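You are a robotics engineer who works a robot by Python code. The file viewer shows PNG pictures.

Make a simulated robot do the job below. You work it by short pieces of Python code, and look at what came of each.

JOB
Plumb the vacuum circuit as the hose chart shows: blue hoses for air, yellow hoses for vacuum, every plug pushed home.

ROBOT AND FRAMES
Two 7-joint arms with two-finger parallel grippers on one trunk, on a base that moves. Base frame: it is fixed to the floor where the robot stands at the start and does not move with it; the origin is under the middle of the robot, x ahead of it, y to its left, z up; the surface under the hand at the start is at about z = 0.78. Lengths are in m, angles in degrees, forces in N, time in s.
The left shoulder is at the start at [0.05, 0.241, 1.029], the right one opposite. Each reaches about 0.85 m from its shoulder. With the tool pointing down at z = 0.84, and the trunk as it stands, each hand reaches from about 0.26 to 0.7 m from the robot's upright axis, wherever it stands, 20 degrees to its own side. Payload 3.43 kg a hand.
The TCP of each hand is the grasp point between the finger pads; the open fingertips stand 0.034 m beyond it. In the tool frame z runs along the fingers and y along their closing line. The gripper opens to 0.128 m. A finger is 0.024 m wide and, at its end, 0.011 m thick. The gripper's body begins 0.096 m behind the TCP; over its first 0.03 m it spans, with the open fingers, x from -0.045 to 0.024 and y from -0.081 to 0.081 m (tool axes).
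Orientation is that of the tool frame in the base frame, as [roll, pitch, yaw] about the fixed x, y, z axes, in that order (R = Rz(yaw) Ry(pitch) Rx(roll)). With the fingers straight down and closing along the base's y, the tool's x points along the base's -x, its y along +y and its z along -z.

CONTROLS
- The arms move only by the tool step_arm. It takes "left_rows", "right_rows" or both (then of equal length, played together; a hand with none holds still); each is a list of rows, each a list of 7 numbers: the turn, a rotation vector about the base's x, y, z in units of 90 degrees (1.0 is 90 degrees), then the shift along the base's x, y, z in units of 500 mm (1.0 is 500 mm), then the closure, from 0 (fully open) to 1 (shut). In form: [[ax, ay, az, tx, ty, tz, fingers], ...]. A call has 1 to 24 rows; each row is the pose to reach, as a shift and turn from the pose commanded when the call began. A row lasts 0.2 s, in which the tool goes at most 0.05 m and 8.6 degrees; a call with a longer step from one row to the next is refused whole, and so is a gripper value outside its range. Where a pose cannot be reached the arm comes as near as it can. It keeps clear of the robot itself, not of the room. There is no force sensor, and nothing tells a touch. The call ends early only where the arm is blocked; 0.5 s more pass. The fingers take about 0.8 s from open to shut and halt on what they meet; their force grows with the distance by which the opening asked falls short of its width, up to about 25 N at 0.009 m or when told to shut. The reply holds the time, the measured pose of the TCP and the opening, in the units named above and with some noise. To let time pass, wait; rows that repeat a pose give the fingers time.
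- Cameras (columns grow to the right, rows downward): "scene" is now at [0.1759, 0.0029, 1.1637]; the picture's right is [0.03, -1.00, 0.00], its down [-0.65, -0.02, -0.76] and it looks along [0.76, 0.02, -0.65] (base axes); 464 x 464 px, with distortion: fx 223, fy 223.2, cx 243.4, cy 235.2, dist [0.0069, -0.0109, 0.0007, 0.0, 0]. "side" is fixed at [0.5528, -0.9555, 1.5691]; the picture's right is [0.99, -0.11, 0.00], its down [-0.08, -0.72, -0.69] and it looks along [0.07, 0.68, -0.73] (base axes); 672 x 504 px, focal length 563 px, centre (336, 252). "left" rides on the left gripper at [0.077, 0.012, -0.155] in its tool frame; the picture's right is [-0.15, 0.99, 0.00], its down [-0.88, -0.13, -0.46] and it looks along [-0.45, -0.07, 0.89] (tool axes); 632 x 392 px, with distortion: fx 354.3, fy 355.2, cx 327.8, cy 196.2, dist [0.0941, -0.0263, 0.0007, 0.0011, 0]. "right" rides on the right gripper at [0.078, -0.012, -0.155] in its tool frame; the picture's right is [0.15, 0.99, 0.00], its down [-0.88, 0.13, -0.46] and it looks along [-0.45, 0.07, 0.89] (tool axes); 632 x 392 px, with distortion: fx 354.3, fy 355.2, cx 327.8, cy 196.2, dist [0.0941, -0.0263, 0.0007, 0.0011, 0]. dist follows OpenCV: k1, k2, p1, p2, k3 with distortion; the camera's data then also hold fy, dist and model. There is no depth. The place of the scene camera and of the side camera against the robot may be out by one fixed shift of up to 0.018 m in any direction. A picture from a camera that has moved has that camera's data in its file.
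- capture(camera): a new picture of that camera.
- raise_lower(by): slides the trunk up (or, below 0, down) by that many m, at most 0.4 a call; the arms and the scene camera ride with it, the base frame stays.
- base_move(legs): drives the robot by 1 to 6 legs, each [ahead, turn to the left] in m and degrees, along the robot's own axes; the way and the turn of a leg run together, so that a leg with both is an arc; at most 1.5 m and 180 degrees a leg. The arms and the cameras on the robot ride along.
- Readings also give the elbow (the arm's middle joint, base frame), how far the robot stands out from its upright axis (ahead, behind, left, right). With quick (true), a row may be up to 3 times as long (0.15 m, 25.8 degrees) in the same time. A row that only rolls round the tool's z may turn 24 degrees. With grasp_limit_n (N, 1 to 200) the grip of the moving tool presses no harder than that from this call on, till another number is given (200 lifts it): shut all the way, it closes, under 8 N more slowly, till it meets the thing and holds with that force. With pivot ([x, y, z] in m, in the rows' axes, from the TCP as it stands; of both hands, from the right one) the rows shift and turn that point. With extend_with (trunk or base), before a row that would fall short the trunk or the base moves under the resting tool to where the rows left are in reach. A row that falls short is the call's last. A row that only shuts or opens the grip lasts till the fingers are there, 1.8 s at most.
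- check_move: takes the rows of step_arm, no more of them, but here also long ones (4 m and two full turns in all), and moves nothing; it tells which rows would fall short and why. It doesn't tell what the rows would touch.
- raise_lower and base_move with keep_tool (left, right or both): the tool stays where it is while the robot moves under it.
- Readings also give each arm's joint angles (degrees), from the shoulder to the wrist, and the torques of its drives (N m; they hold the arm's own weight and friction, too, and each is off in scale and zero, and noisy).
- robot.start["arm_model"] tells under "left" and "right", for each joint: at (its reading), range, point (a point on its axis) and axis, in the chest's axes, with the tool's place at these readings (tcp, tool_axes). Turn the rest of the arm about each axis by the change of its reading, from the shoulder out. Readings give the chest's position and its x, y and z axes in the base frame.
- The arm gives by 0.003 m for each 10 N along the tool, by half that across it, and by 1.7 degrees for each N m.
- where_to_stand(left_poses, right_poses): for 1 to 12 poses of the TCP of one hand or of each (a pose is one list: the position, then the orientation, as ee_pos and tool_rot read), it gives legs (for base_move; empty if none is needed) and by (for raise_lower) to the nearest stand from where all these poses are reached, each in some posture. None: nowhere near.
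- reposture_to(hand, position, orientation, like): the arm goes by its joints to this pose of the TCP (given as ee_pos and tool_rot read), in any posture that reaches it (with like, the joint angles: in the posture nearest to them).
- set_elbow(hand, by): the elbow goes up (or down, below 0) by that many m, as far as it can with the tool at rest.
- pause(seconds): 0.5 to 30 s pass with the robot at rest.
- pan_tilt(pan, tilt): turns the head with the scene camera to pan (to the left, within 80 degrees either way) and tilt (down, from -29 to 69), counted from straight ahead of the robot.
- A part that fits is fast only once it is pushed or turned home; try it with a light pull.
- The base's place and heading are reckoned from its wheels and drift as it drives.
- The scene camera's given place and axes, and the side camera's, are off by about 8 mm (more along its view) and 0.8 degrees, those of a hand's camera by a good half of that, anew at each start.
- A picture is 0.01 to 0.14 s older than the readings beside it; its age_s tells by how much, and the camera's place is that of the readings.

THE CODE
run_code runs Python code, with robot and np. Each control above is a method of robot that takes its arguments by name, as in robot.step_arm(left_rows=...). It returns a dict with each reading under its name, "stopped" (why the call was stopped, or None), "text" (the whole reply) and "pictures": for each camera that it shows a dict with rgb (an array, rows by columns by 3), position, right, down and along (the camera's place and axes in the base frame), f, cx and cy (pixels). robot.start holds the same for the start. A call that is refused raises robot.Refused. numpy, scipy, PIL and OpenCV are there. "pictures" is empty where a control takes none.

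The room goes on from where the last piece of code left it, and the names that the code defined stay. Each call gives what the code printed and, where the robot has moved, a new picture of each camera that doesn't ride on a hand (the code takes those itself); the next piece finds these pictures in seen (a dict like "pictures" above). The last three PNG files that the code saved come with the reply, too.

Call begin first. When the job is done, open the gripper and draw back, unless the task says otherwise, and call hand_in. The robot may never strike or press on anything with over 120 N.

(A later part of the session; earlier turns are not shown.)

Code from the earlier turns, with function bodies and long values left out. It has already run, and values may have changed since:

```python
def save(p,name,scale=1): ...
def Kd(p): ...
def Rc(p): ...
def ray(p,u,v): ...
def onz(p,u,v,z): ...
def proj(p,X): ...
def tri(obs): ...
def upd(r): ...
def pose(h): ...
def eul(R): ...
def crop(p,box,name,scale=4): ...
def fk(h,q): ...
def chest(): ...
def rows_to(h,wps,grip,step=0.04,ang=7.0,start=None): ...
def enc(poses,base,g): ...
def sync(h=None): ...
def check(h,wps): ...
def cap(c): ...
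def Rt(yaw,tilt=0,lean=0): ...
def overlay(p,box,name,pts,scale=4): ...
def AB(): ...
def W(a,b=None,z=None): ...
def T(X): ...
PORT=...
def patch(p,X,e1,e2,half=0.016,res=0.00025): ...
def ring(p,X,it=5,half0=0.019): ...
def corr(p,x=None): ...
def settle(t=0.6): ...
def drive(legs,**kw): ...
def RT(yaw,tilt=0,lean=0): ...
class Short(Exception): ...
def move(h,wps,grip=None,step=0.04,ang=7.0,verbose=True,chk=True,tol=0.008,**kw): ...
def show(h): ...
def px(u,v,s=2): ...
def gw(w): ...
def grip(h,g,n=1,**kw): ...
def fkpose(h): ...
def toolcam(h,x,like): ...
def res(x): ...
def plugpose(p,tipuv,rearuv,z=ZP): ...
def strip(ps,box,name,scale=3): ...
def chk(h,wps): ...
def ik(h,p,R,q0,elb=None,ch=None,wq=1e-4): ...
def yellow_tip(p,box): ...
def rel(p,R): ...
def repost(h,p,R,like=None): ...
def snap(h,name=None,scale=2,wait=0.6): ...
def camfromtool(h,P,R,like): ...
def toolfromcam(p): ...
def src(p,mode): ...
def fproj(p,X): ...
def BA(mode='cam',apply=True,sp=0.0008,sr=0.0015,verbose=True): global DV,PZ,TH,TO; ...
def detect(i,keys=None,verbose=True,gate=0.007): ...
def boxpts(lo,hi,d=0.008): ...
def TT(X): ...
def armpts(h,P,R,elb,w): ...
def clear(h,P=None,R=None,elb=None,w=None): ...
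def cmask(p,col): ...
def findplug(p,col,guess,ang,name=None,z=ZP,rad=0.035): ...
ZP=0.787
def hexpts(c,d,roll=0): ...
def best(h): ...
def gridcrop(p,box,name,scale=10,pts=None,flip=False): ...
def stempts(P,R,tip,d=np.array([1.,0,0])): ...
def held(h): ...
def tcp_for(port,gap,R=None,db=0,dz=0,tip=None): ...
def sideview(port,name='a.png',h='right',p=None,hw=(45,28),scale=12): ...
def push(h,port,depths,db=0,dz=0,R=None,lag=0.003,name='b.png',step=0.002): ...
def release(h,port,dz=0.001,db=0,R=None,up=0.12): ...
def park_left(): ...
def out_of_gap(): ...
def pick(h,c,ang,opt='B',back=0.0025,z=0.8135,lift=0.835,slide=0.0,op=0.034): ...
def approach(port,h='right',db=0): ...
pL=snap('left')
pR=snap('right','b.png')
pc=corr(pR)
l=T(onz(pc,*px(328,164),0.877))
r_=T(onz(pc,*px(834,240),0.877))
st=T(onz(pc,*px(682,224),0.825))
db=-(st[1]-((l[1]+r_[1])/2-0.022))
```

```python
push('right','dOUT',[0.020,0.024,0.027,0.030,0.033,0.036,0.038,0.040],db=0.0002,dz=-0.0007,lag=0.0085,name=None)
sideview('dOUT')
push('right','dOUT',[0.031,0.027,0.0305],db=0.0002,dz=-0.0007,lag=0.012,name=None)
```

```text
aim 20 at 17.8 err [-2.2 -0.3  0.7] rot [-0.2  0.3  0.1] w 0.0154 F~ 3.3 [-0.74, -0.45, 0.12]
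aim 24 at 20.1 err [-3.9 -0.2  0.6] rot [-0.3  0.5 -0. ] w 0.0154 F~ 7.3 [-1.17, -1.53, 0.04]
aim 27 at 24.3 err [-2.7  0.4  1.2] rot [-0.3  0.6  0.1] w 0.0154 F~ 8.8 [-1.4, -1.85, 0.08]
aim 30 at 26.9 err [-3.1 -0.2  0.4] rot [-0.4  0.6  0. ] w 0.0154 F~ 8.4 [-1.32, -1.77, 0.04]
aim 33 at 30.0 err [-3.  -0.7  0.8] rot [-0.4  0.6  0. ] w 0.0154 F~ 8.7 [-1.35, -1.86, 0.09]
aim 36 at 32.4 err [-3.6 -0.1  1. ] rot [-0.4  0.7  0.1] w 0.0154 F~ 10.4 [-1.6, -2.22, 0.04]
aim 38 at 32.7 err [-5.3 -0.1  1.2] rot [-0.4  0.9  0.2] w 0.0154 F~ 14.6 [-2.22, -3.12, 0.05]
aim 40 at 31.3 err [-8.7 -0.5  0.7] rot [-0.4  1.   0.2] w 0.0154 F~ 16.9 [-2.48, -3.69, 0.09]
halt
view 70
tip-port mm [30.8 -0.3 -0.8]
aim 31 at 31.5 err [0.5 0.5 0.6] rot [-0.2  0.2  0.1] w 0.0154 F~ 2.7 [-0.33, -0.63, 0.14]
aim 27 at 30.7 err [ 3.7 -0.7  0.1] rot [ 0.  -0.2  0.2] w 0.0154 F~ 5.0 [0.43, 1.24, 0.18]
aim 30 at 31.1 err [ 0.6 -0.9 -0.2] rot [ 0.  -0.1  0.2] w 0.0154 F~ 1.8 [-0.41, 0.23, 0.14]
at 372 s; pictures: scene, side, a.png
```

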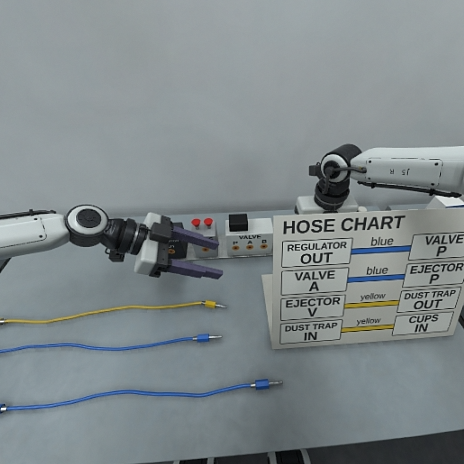

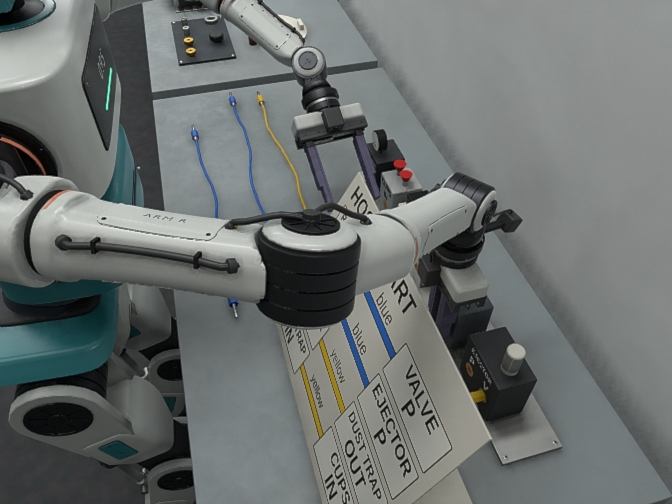

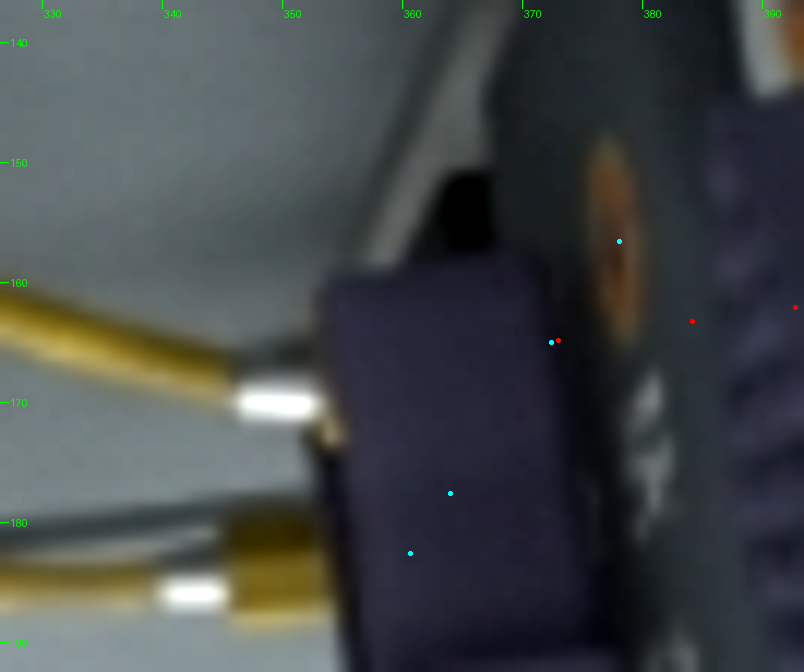

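```python
grip('right',gw(0.024))
push('right','dOUT',[0.027],db=0.0002,dz=-0.0007,name=None)
grip('right',1.0)
push('right','dOUT',[0.027,0.031,0.034,0.0275],db=0.0002,dz=-0.0007,lag=0.012,name=None)
release('right','dOUT',dz=-0.0007)
def seat(port,h='left',name='a.png'):
    p=snap(h); u,v=fproj(corr(p),W(PORT[port]))[0].astype(int); gridcrop(p,(u-50,v-30,u+22,v+34),name,12); return p
seat('dOUT'); snap('right','b.png')
```

```text
right t 373.4 T [ 0.6981 -0.5645  0.8527] w 0.0237 err mm [ 0.3 -2.2  1.5] deg [-0.1  0.1  0.1] q [90.6, 26.6, -114.1, 68.2, -80.2, 68.2, 36.4] elb [ 0.46  -0.714  1.197]
aim 27 at 27.3 err [ 0.3 -1.5 -0.2] rot [-0.1 -0.   0.2] w 0.0237 F~ 0.2 [0.02, -0.06, 0.07]
right t 374.8 T [ 0.6955 -0.5627  0.8513] w 0.0157 err mm [ 1.2 -0.4  0.1] deg [-0.1  0.1  0.2] q [90.8, 27.0, -114.2, 69.4, -80.5, 68.0, 37.1] elb [ 0.459 -0.717  1.2  ]
aim 27 at 27.8 err [ 0.8 -1.1 -0.1] rot [-0.1  0.   0.2] w 0.0157 F~ 0.5 [-0.14, -0.01, 0.09]
aim 31 at 28.1 err [-2.9 -0.4  0.3] rot [-0.2  0.5  0.1] w 0.0157 F~ 7.1 [-1.12, -1.49, 0.05]
aim 34 at 28.2 err [-5.8 -0.2  0.5] rot [-0.2  0.7  0.2] w 0.0156 F~ 10.4 [-1.55, -2.25, 0.02]
aim 28 at 28.3 err [0.8 0.2 0.1] rot [-0.2 -0.   0.1] w 0.0156 F~ 1.7 [0.28, -0.36, 0.05]
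right t 379.1 T [ 0.6942 -0.561   0.8507] w 0.0275 err mm [-0.6  1.3 -0.5] deg [-0.1 -0.   0.1] q [90.7, 26.7, -114.2, 69.3, -80.6, 68.2, 37.4] elb [ 0.462 -0.717  1.197]
right t 382.1 T [ 0.6876 -0.5626  0.9722] w 0.0275 err mm [ 0.3 -0.1  1. ] deg [ 0.  -0.   0.1] q [102.6, 30.9, -109.7, 76.3, -76.3, 80.1, 39.1] elb [ 0.444 -0.736  1.256]
{'body': 44, 'fing_m': 30}
view 71
view 72
at 383 s; pictures: scene, side, a.png, b.png
```

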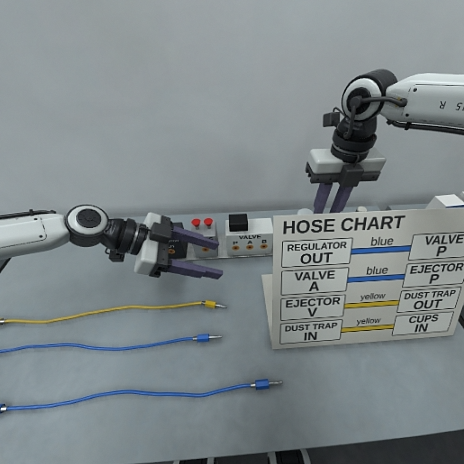

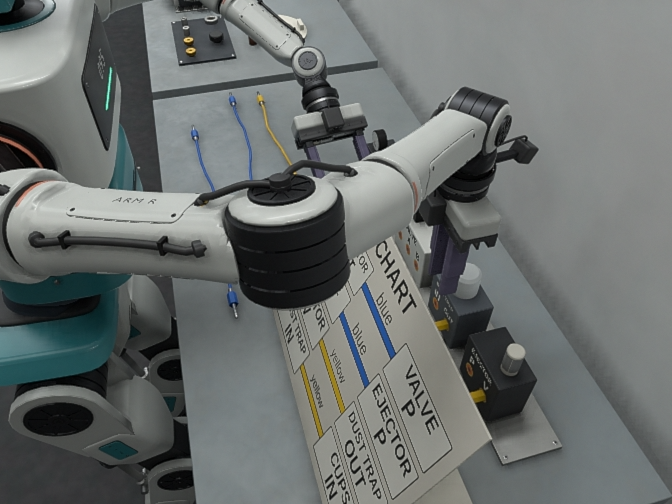

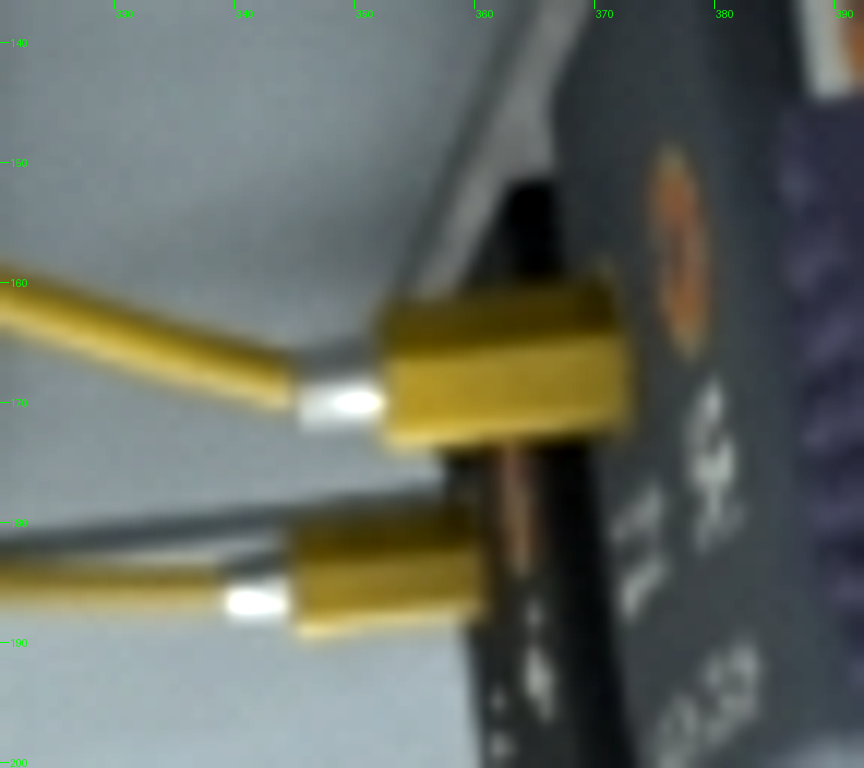

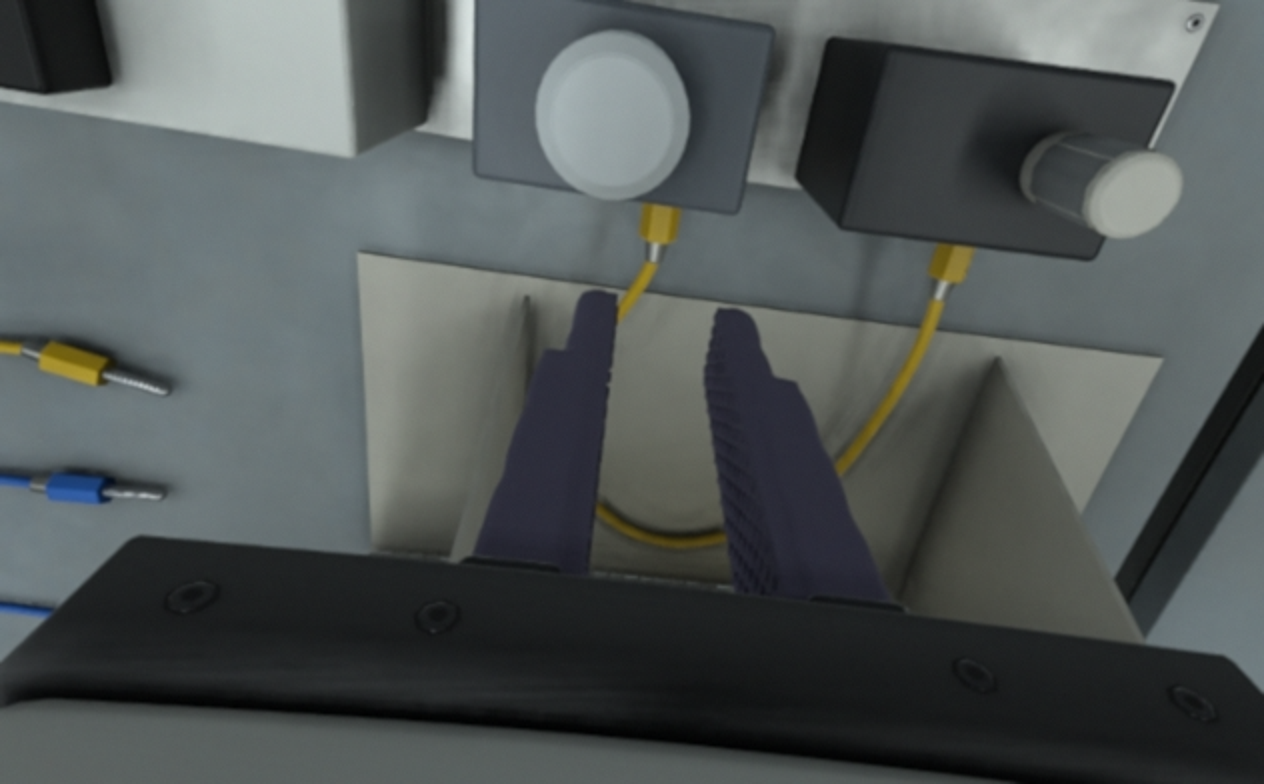

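```python
park_left(); out_of_gap()
move('right',[(W(0.60,-0.28,0.96),RT(-220)),(W(0.565,-0.285,0.88),RT(-265))],grip=gw(0.04)); print(clear('right'))
p=snap('right','b.png'); c,ang=findplug(p,'y',[0.555,-0.29],-105,'a.png',z=ZP)
print(chk('right',[(W(c[0],c[1],0.814),RT(ang+180))]))
```

```text
left t 386.1 T [0.5382 0.0399 0.9802] w 0.0751 err mm [-1.8 -0.1  0.2] deg [-0.2 -0.  -0.2] q [89.3, 97.7, -91.9, 110.6, 114.7, -70.7, -59.0] elb [0.205 0.214 1.196]
right t 388.2 T [ 0.6794 -0.3602  0.9906] w 0.0275 err mm [-0.6 -0.2  0.6] deg [-0.2  0.1  0.1] q [102.2, 2.4, -105.8, 61.8, -72.0, 83.1, 53.4] elb [ 0.488 -0.585  1.261]
{'fing_m': 58}
right t 391.2 T [ 0.5648 -0.2855  0.8797] w 0.0397 err mm [-0.2 -0.5 -0.3] deg [-0.   0.1  0.1] q [102.3, -6.2, -119.4, 81.8, -71.5, 62.4, 162.0] elb [ 0.485 -0.541  1.25 ]
{'cam': 29}
view 73
plug [ 0.5651 -0.2821  0.787 ] ang -104.5
every row is in reach
at 392 s; pictures: scene, side, b.png, a.png
```

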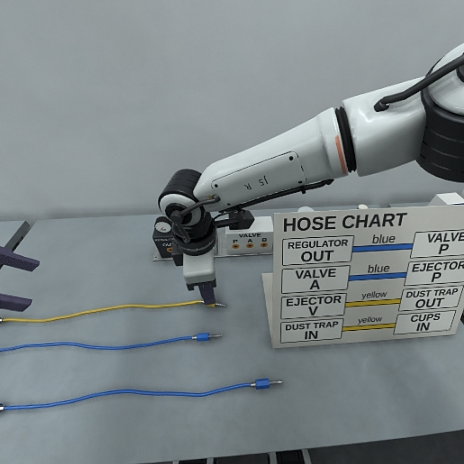

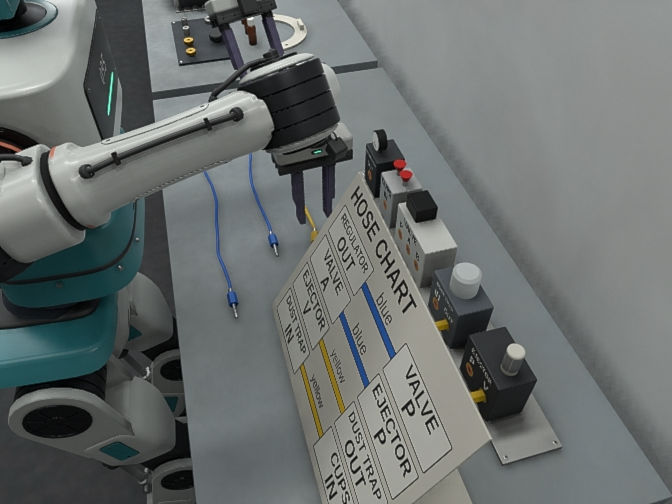

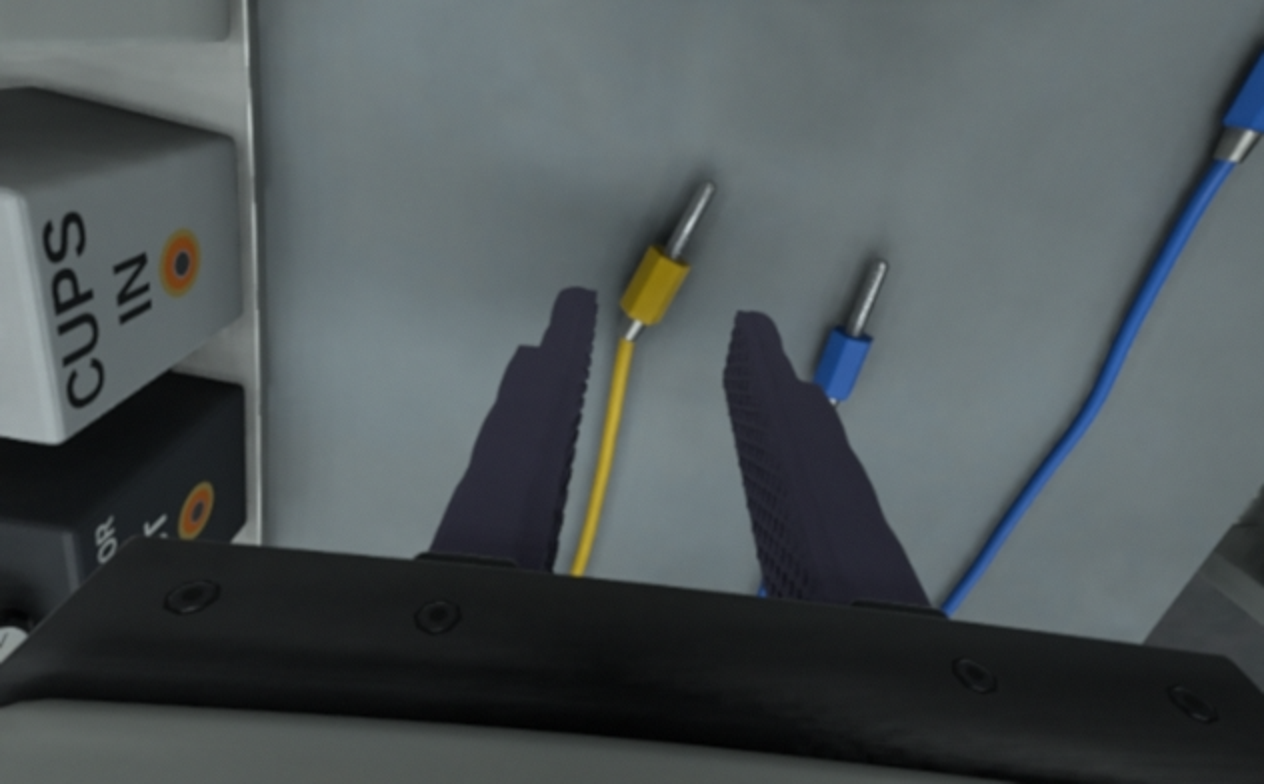

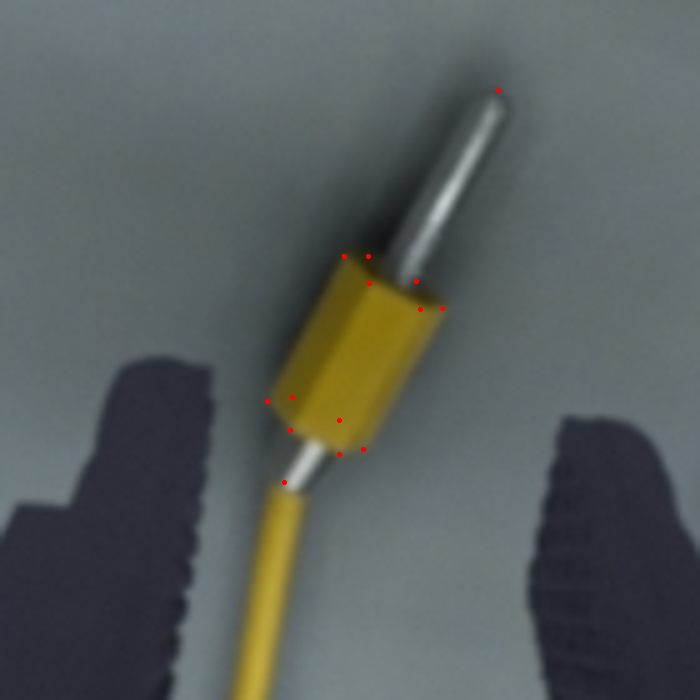

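```python
pick('right',c,-98.5,back=0.0035,op=0.034)
```

```text
{'cam': 32}
err [ 1.0449 -0.4884  0.1587]
right t 395.2 T [ 0.565  -0.2798  0.8144] w 0.0336 err mm [-0.  -1.5  0.9] deg [-0.1 -0.1  0.1] q [99.8, -14.0, -132.1, 76.0, -65.3, 50.8, 172.9] elb [ 0.484 -0.502  1.234]
view 74
right t 396.0 T [ 0.5648 -0.2799  0.8143] w 0.0156 err mm [-0.2 -1.6  0.8] deg [-0.1 -0.1  0.1] q [99.8, -14.0, -132.1, 76.1, -65.3, 50.8, 172.8] elb [ 0.484 -0.502  1.234]
view 75
right t 397.5 T [ 0.5648 -0.2786  0.8357] w 0.0156 err mm [-0.2 -0.2  0.7] deg [ 0.  -0.1  0.1] q [102.6, -13.1, -130.3, 77.9, -64.2, 52.3, 172.9] elb [ 0.48  -0.506  1.248]
view 76
{'cam': 32}
at 398 s; pictures: scene, side, a.png
```

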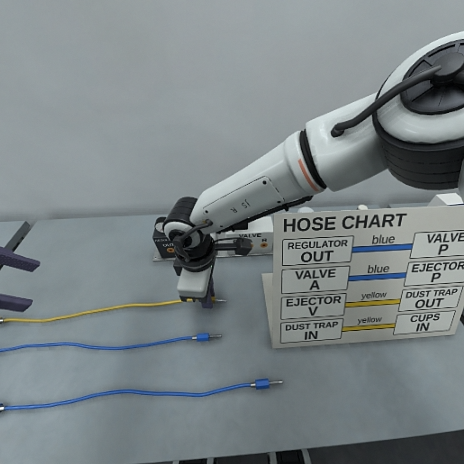

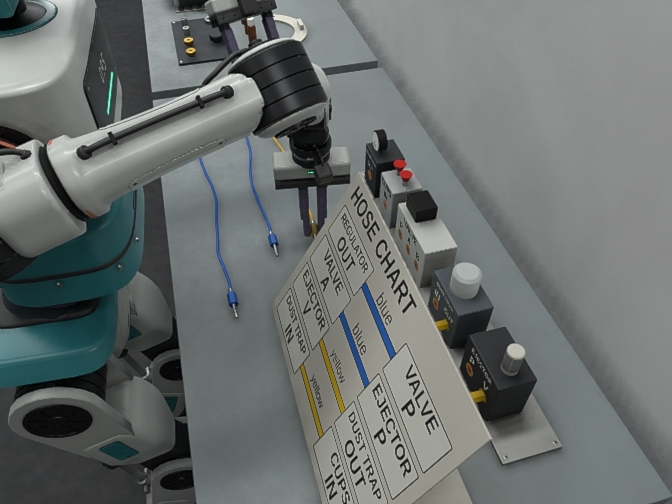

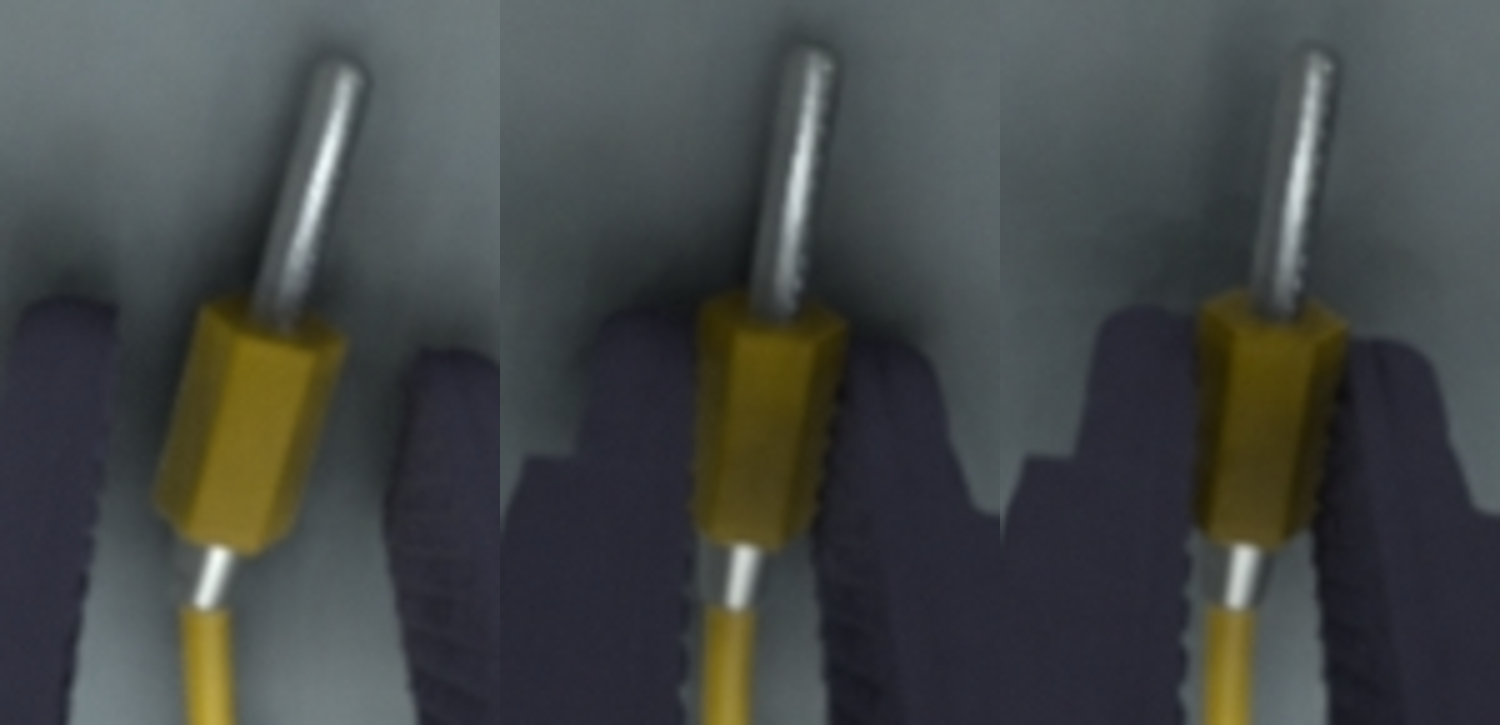

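```python
TIP=np.array([0.0451,0,0.0274])
move('right',[(W(0.60,-0.28,0.87),RT(-250)),(W(0.65,-0.32,0.91),RT(-205)),(W(0.68,-0.38,0.96),RT(-195))],step=0.01,ang=3); print(clear('right')); held('right')
move('right',[(W(0.68,-0.50,0.96),RT(-188,3))],step=0.01,ang=3); print(clear('right')); held('right')
def watch_left(b_=-0.26):
    move('left',[(W(0.60,-0.10,0.93),RT(-82,55)),(W(0.63,b_,0.90),RT(-84,55))],step=0.03,grip=gw(0.075))
watch_left(-0.22)
approach('dIN')
pL=snap('left','c.png'); pR=snap('right','b.png'); sideview('dIN',p=pL)
```

```text
right t 405.4 T [ 0.68   -0.3801  0.9592] w 0.0155 err mm [-0.  -0.1 -0.8] deg [0.  0.1 0.1] q [104.2, 4.4, -114.7, 65.4, -66.5, 75.4, 66.7] elb [ 0.488 -0.599  1.262]
{'body': 34, 'fing': 59, 'fing_m': 30}
right t 408.3 T [ 0.6805 -0.5001  0.9606] w 0.0155 err mm [ 0.5 -0.1  0.6] deg [ 0.  -0.1 -0.1] q [104.8, 20.9, -115.3, 72.5, -68.0, 77.8, 50.5] elb [ 0.464 -0.683  1.264]
{'body': 35, 'fing_m': 33}
left t 411.0 T [ 0.6303 -0.2207  0.8988] w 0.0751 err mm [ 0.3 -0.7 -1.2] deg [-0.1  0.2  0. ] q [75.3, 58.3, -100.0, 96.2, 139.3, -37.8, -79.5] elb [0.398 0.151 1.146]
right t 413.1 T [ 0.664  -0.519   0.9168] w 0.0155 err mm [ 1.  -0.6  0.6] deg [-0.1  0.1 -0. ] q [101.2, 23.3, -117.5, 74.3, -68.9, 75.8, 41.4] elb [ 0.465 -0.698  1.242]
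{'neck': 44, 'body': 24, 'fing': 37, 'fing_m': 39}
right t 414.8 T [ 0.6622 -0.5183  0.8751] w 0.0155 err mm [0.2 0.1 0.4] deg [-0.2  0.2  0.1] q [97.5, 23.2, -119.1, 75.4, -72.8, 70.1, 43.1] elb [ 0.47  -0.698  1.223]
{'fore': 52, 'wrist': 49, 'neck': 27, 'body': 27, 'fing': 28, 'fing_m': 36}
right t 416.1 T [ 0.6617 -0.5174  0.8536] w 0.0155 err mm [-0.2  1.1  2. ] deg [-0.1  0.2  0.1] q [96.5, 24.4, -120.8, 79.4, -77.8, 64.1, 47.3] elb [ 0.466 -0.704  1.217]
{'fore': 29, 'wrist': 23, 'neck': 15, 'body': 20, 'body_m': 48, 'fing': 25, 'fing_m': 37}
view 77
view 78
tip-port mm [-3.5  0.7  1.6]
at 417 s; pictures: scene, side, c.png, b.png, a.png
```

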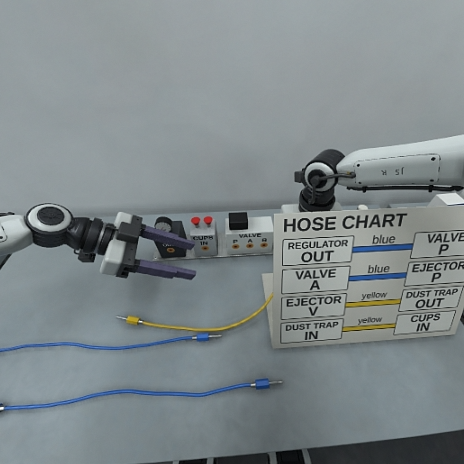

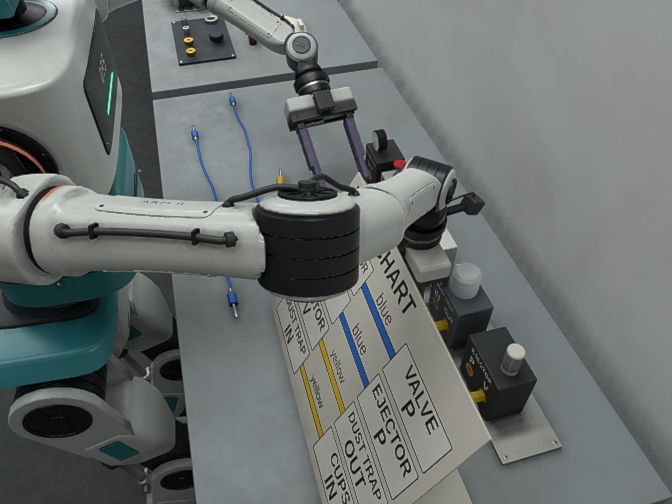

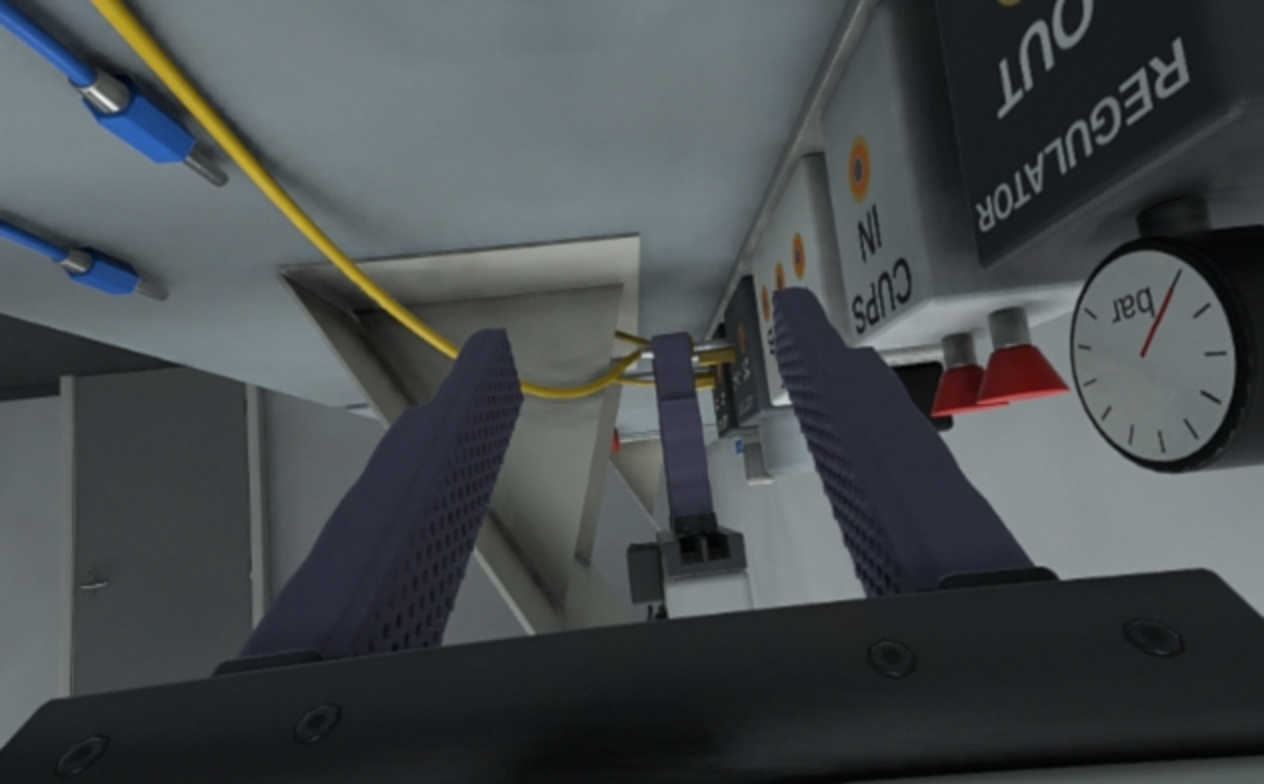

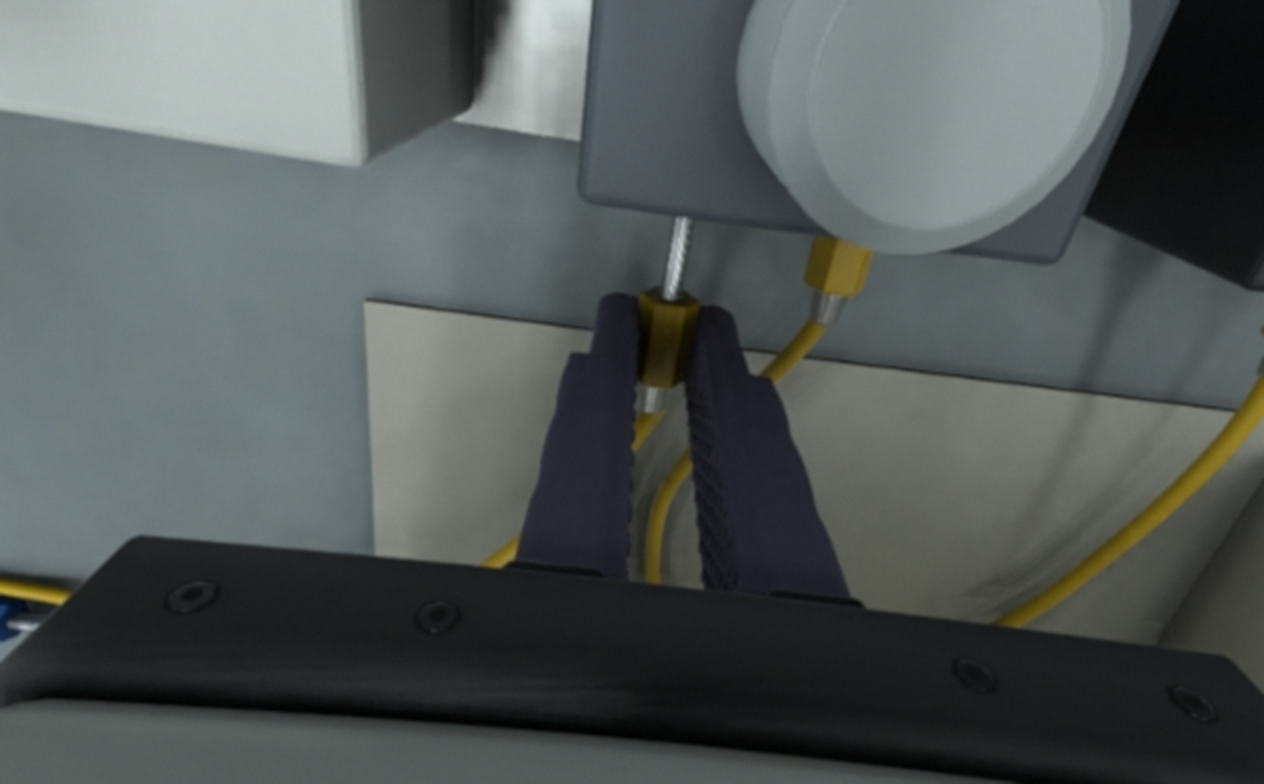

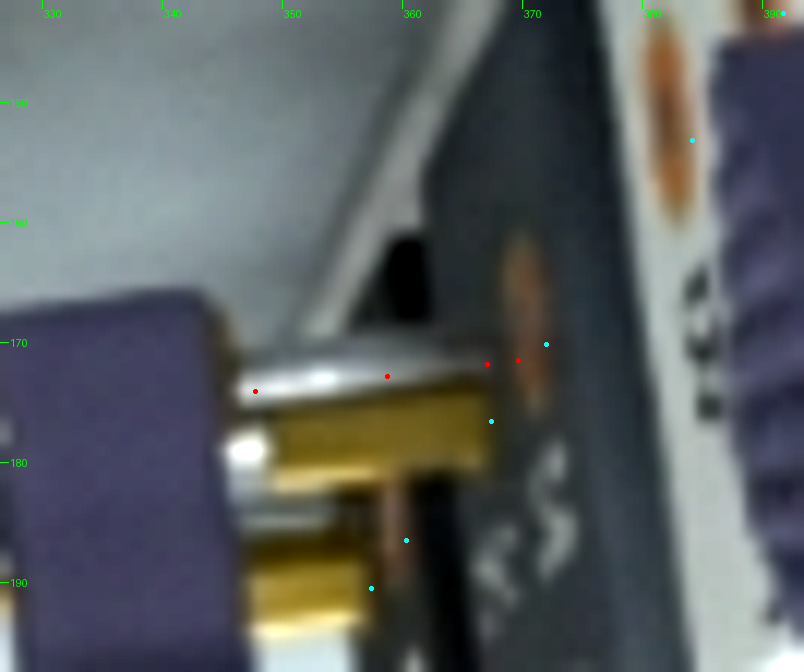

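```python
pc=corr(pR)
l=T(onz(pc,*px(577,200),0.877)); r_=T(onz(pc,*px(1062,266),0.877)); st=T(onz(pc,*px(682,220),0.826)); o=T(onz(pc,*px(829,308),0.824)); print(l,r_,st,o,'stem - (centre+22mm)',(st[1]-((l[1]+r_[1])/2+0.022))*1000, (st[1]-o[1]-0.044)*1000)
db=float(np.clip(-(st[1]-((l[1]+r_[1])/2+0.022)),-0.002,0.002)); dz=-0.0015
push('right','dIN',[-0.001,0.002,0.005,0.008,0.012,0.016],db=db,dz=dz)
```

```text
[ 0.7118 -0.4936  0.877 ] [ 0.7118 -0.5878  0.877 ] [ 0.6987 -0.5177  0.826 ] [ 0.6795 -0.5628  0.824 ] stem - (centre+22mm) 1.023094565842042 1.0968678970933317
aim -1 at 0.5 err [ 1.5 -0.2  1. ] rot [-0.1  0.3  0.1] w 0.0155 F~ 0.8 [-0.02, 0.22, 0.02]
aim 2 at 2.7 err [ 0.7 -0.6  1.3] rot [-0.1  0.3  0.1] w 0.0155 F~ 0.8 [-0.12, 0.17, 0.02]
aim 5 at 7.0 err [2.  0.1 1.6] rot [0.  0.2 0.2] w 0.0155 F~ 2.6 [-0.64, 0.26, 0.13]
aim 8 at 8.3 err [0.3 0.4 1.7] rot [0.  0.2 0.2] w 0.0155 F~ 2.3 [-0.57, 0.23, 0.15]
aim 12 at 10.3 err [-1.7  0.9  1.1] rot [0.  0.3 0.3] w 0.0155 F~ 2.6 [-0.69, 0.07, 0.11]
aim 16 at 14.0 err [-2.   0.6  0.9] rot [0.  0.3 0.3] w 0.0155 F~ 3.3 [-0.83, -0.22, 0.19]
at 422 s; pictures: scene, side, b.png
```

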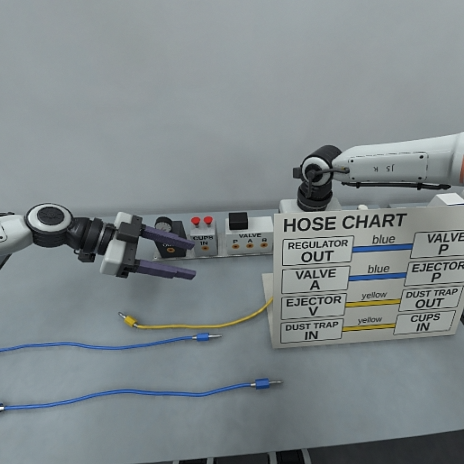

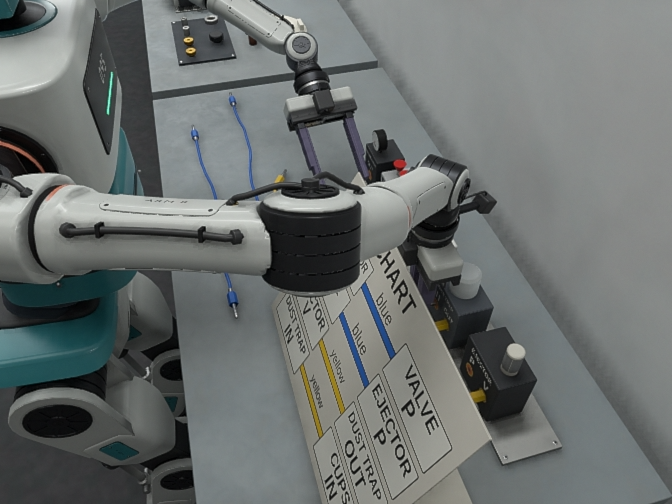

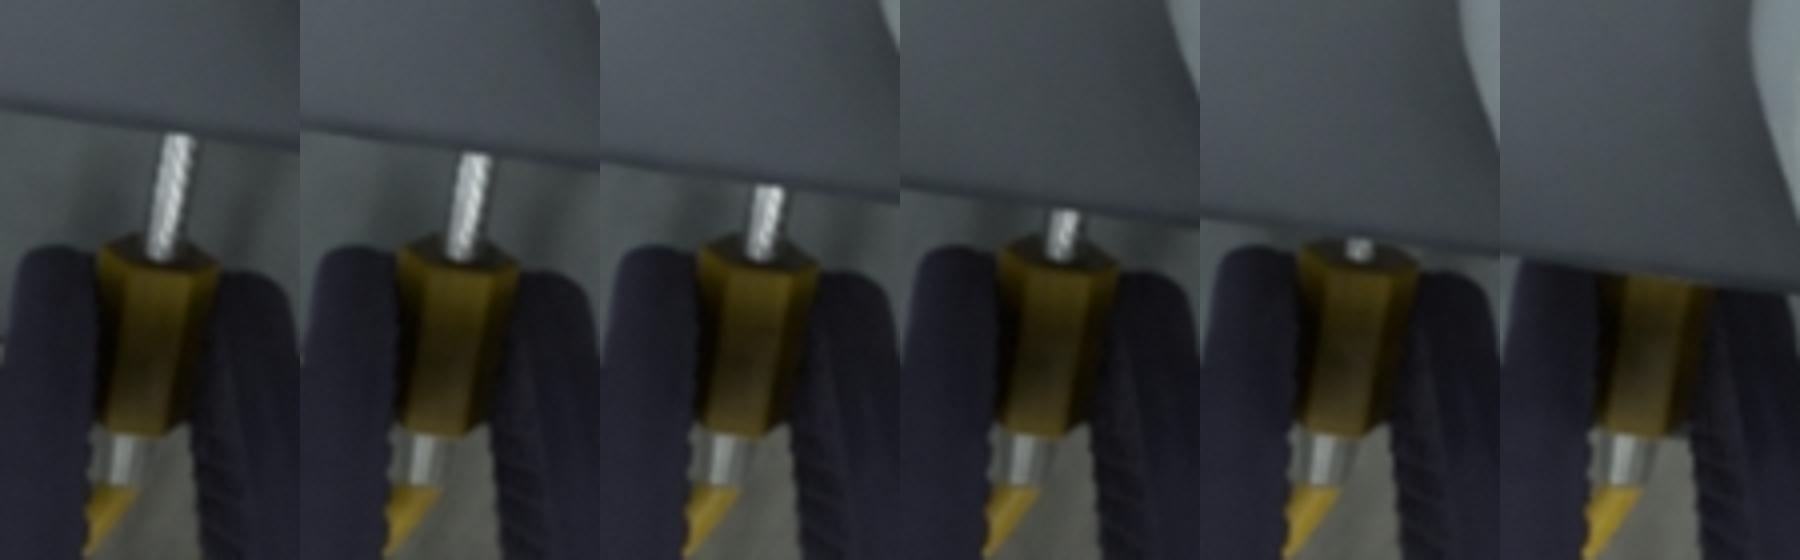

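```python
def home(h,port,db,dz,R=None):
    d=push(h,port,[0.020,0.024,0.027,0.030,0.033,0.036,0.038,0.040],db=db,dz=dz,R=R,lag=0.0085,name=None)
    if d<0.029: raise Short('not home')
    push(h,port,[d,d-0.0042,d+0.006,d+0.0005],db=db,dz=dz,R=R,lag=0.012,name=None)
db=0.0; dz=-0.001
home('right','dIN',db,dz)
release('right','dIN',dz=dz)
seat('dIN'); snap('right','b.png')
```

```text
aim 20 at 17.6 err [-2.4 -0.9  1.2] rot [-0.1  0.4  0.3] w 0.0155 F~ 4.4 [-1.07, -0.43, 0.1]
aim 24 at 20.0 err [-4.  -0.2  1.5] rot [-0.2  0.5  0.3] w 0.0155 F~ 9.1 [-1.78, -1.59, 0.05]
aim 27 at 22.2 err [-4.8 -0.2  1.2] rot [-0.1  0.4  0.3] w 0.0155 F~ 8.0 [-1.63, -1.34, 0.1]
aim 30 at 26.8 err [-3.2  0.   1.2] rot [-0.2  0.4  0.2] w 0.0155 F~ 8.9 [-1.63, -1.68, 0.14]
aim 33 at 28.4 err [-4.6  0.5  1.3] rot [-0.3  0.5  0.2] w 0.0155 F~ 8.8 [-1.57, -1.71, 0.1]
aim 36 at 30.5 err [-5.5  0.1  1.4] rot [-0.3  0.6  0.3] w 0.0155 F~ 11.3 [-1.92, -2.27, -0.03]
aim 38 at 30.5 err [-7.5 -0.   2. ] rot [-0.4  0.9  0.3] w 0.0155 F~ 13.3 [-2.16, -2.76, -0.02]
aim 40 at 30.9 err [-9.1 -0.1  2. ] rot [-0.4  1.2  0.2] w 0.0156 F~ 17.0 [-2.75, -3.53, 0.01]
halt
aim 31 at 31.0 err [ 0.1  0.4 -0. ] rot [-0.2  0.3  0.3] w 0.0155 F~ 1.9 [-0.39, -0.31, 0.09]
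aim 27 at 30.6 err [ 3.9  0.  -0.5] rot [-0.1 -0.2  0.3] w 0.0155 F~ 4.6 [0.66, 1.01, 0.14]
aim 37 at 31.2 err [-5.7  0.3  0.2] rot [-0.3  0.9  0.3] w 0.0155 F~ 11.7 [-1.88, -2.43, 0.01]
aim 31 at 30.8 err [-0.7 -0.2  0.8] rot [-0.2  0.3  0.1] w 0.0155 F~ 4.0 [-0.71, -0.78, 0.13]
right t 431.9 T [ 0.6971 -0.5196  0.8507] w 0.0277 err mm [-0.2 -1.1  0.1] deg [-0.2 -0.2  0.2] q [93.0, 19.9, -119.3, 67.5, -75.8, 65.3, 40.4] elb [ 0.478 -0.683  1.207]
right t 435.1 T [ 0.6874 -0.5189  0.9703] w 0.0277 err mm [ 1.5 -0.4 -0.3] deg [-0.1 -0.3  0.2] q [105.5, 24.5, -114.8, 75.6, -71.6, 76.5, 42.6] elb [ 0.459 -0.701  1.271]
{'body': 42, 'fing_m': 29}
view 79
view 80
at 436 s; pictures: scene, side, a.png, b.png
```

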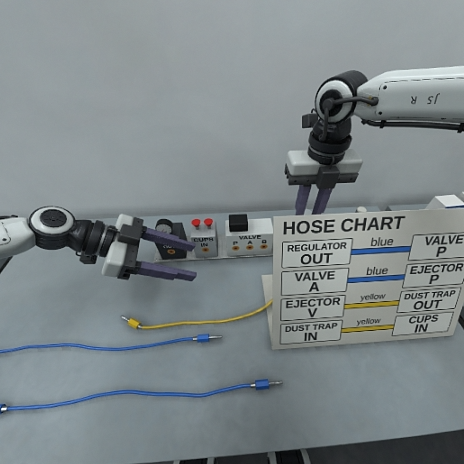

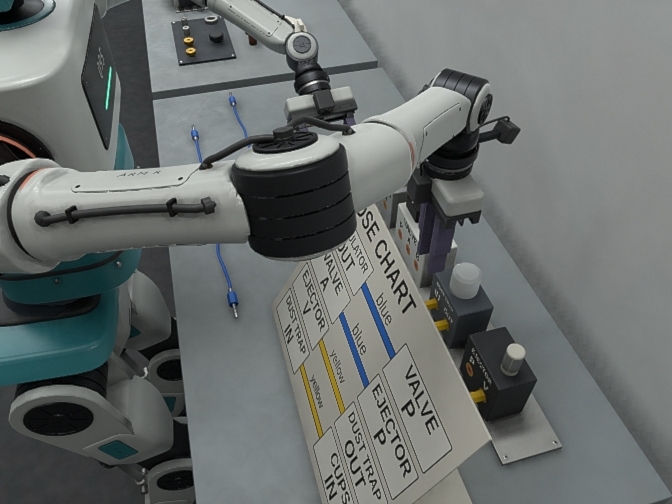

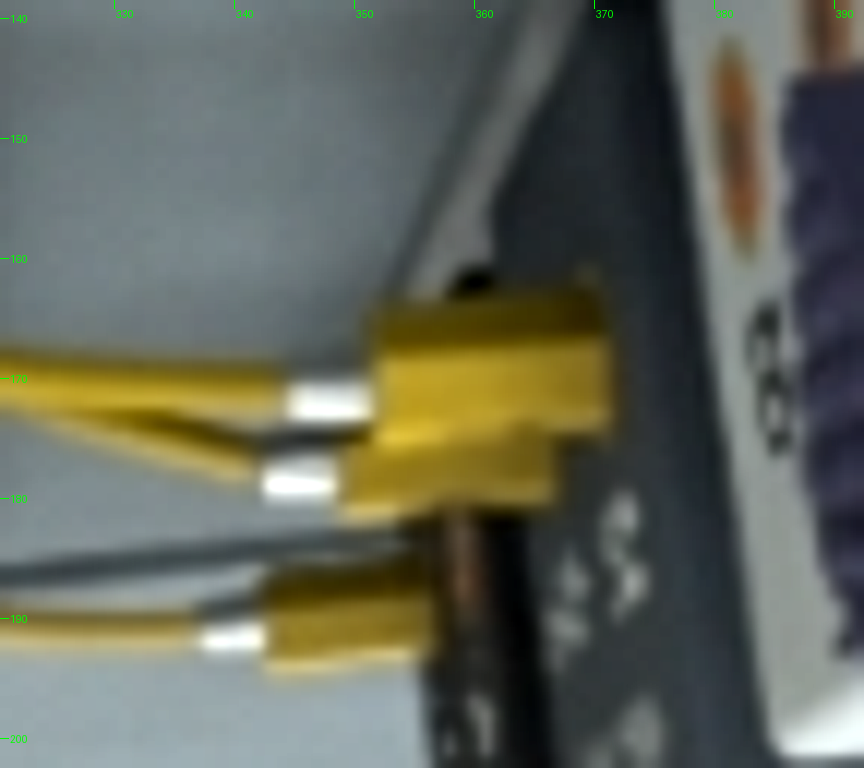

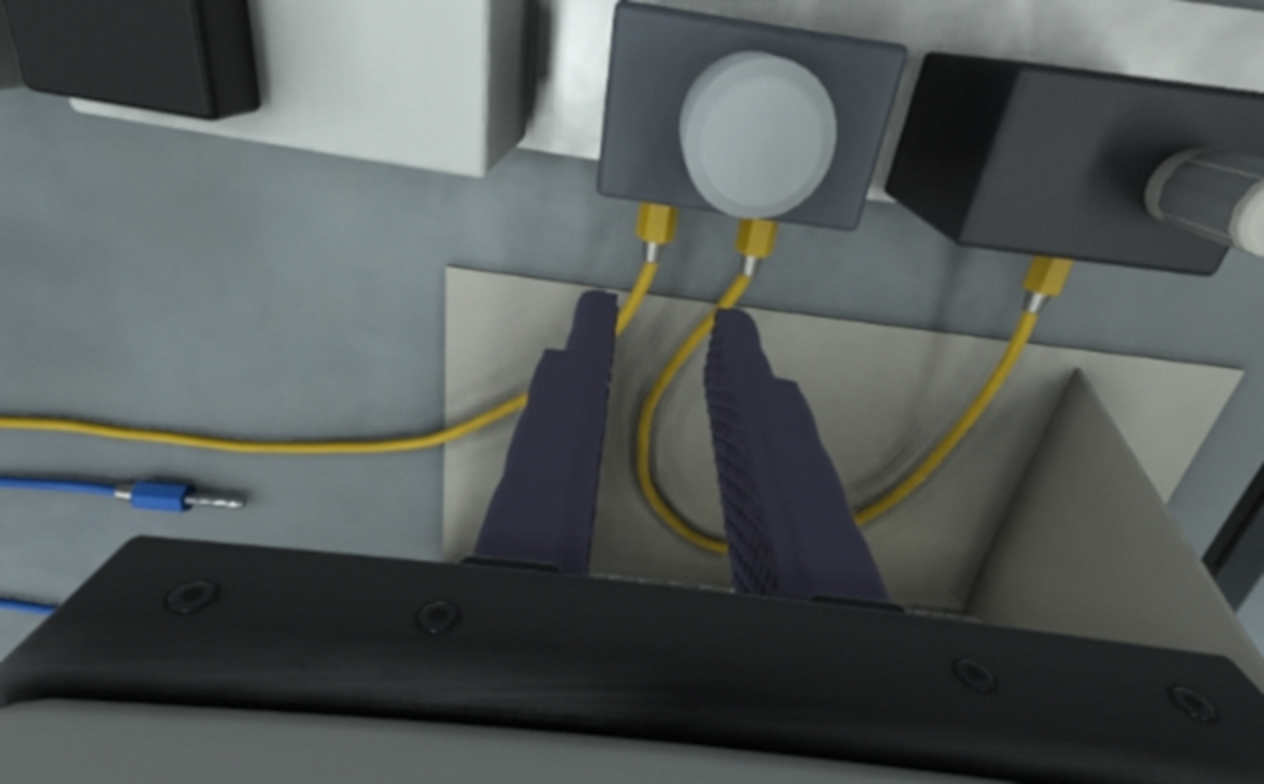

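```python
move('right',[(W(0.685,-0.52,1.12),RT(180)),(W(0.60,-0.55,1.16),RT(180))],step=0.03); print(clear('right'))
move('left',[(W(0.59,-0.12,0.95),RT(-80,45)),(W(0.55,-0.08,0.96),RT(-30,10))],step=0.03)
print(chk('left',[(W(0.525,-0.085,0.88),RT(50))]))
move('left',[(W(0.525,-0.085,0.88),RT(50))],grip=gw(0.05))
p=snap('left','b.png'); c,ang=findplug(p,'y',[0.52,-0.085],55,'a.png',z=ZP)
```

```text
right t 438.5 T [ 0.6015 -0.55    1.1589] w 0.0277 err mm [ 1.5 -0.  -1.1] deg [ 0.1 -0.5  0.2] q [127.6, 36.4, -108.2, 90.2, -60.8, 95.2, 47.1] elb [ 0.385 -0.761  1.355]
{}
left t 441.5 T [ 0.5487 -0.08    0.9612] w 0.0751 err mm [-1.3 -0.   1.2] deg [ 0.3 -0.2  0.1] q [100.7, 71.2, -105.3, 127.7, 84.1, -75.2, 30.2] elb [0.34  0.185 1.226]
every row is in reach
left t 444.3 T [ 0.5248 -0.0844  0.8798] w 0.0499 err mm [-0.2  0.6 -0.2] deg [-0.1 -0.1  0.4] q [90.0, 63.3, -109.2, 122.6, 79.3, -73.8, 114.2] elb [0.379 0.165 1.205]
view 81
plug [ 0.5286 -0.1035  0.787 ] ang 61.5
at 445 s; pictures: scene, side, b.png, a.png
```

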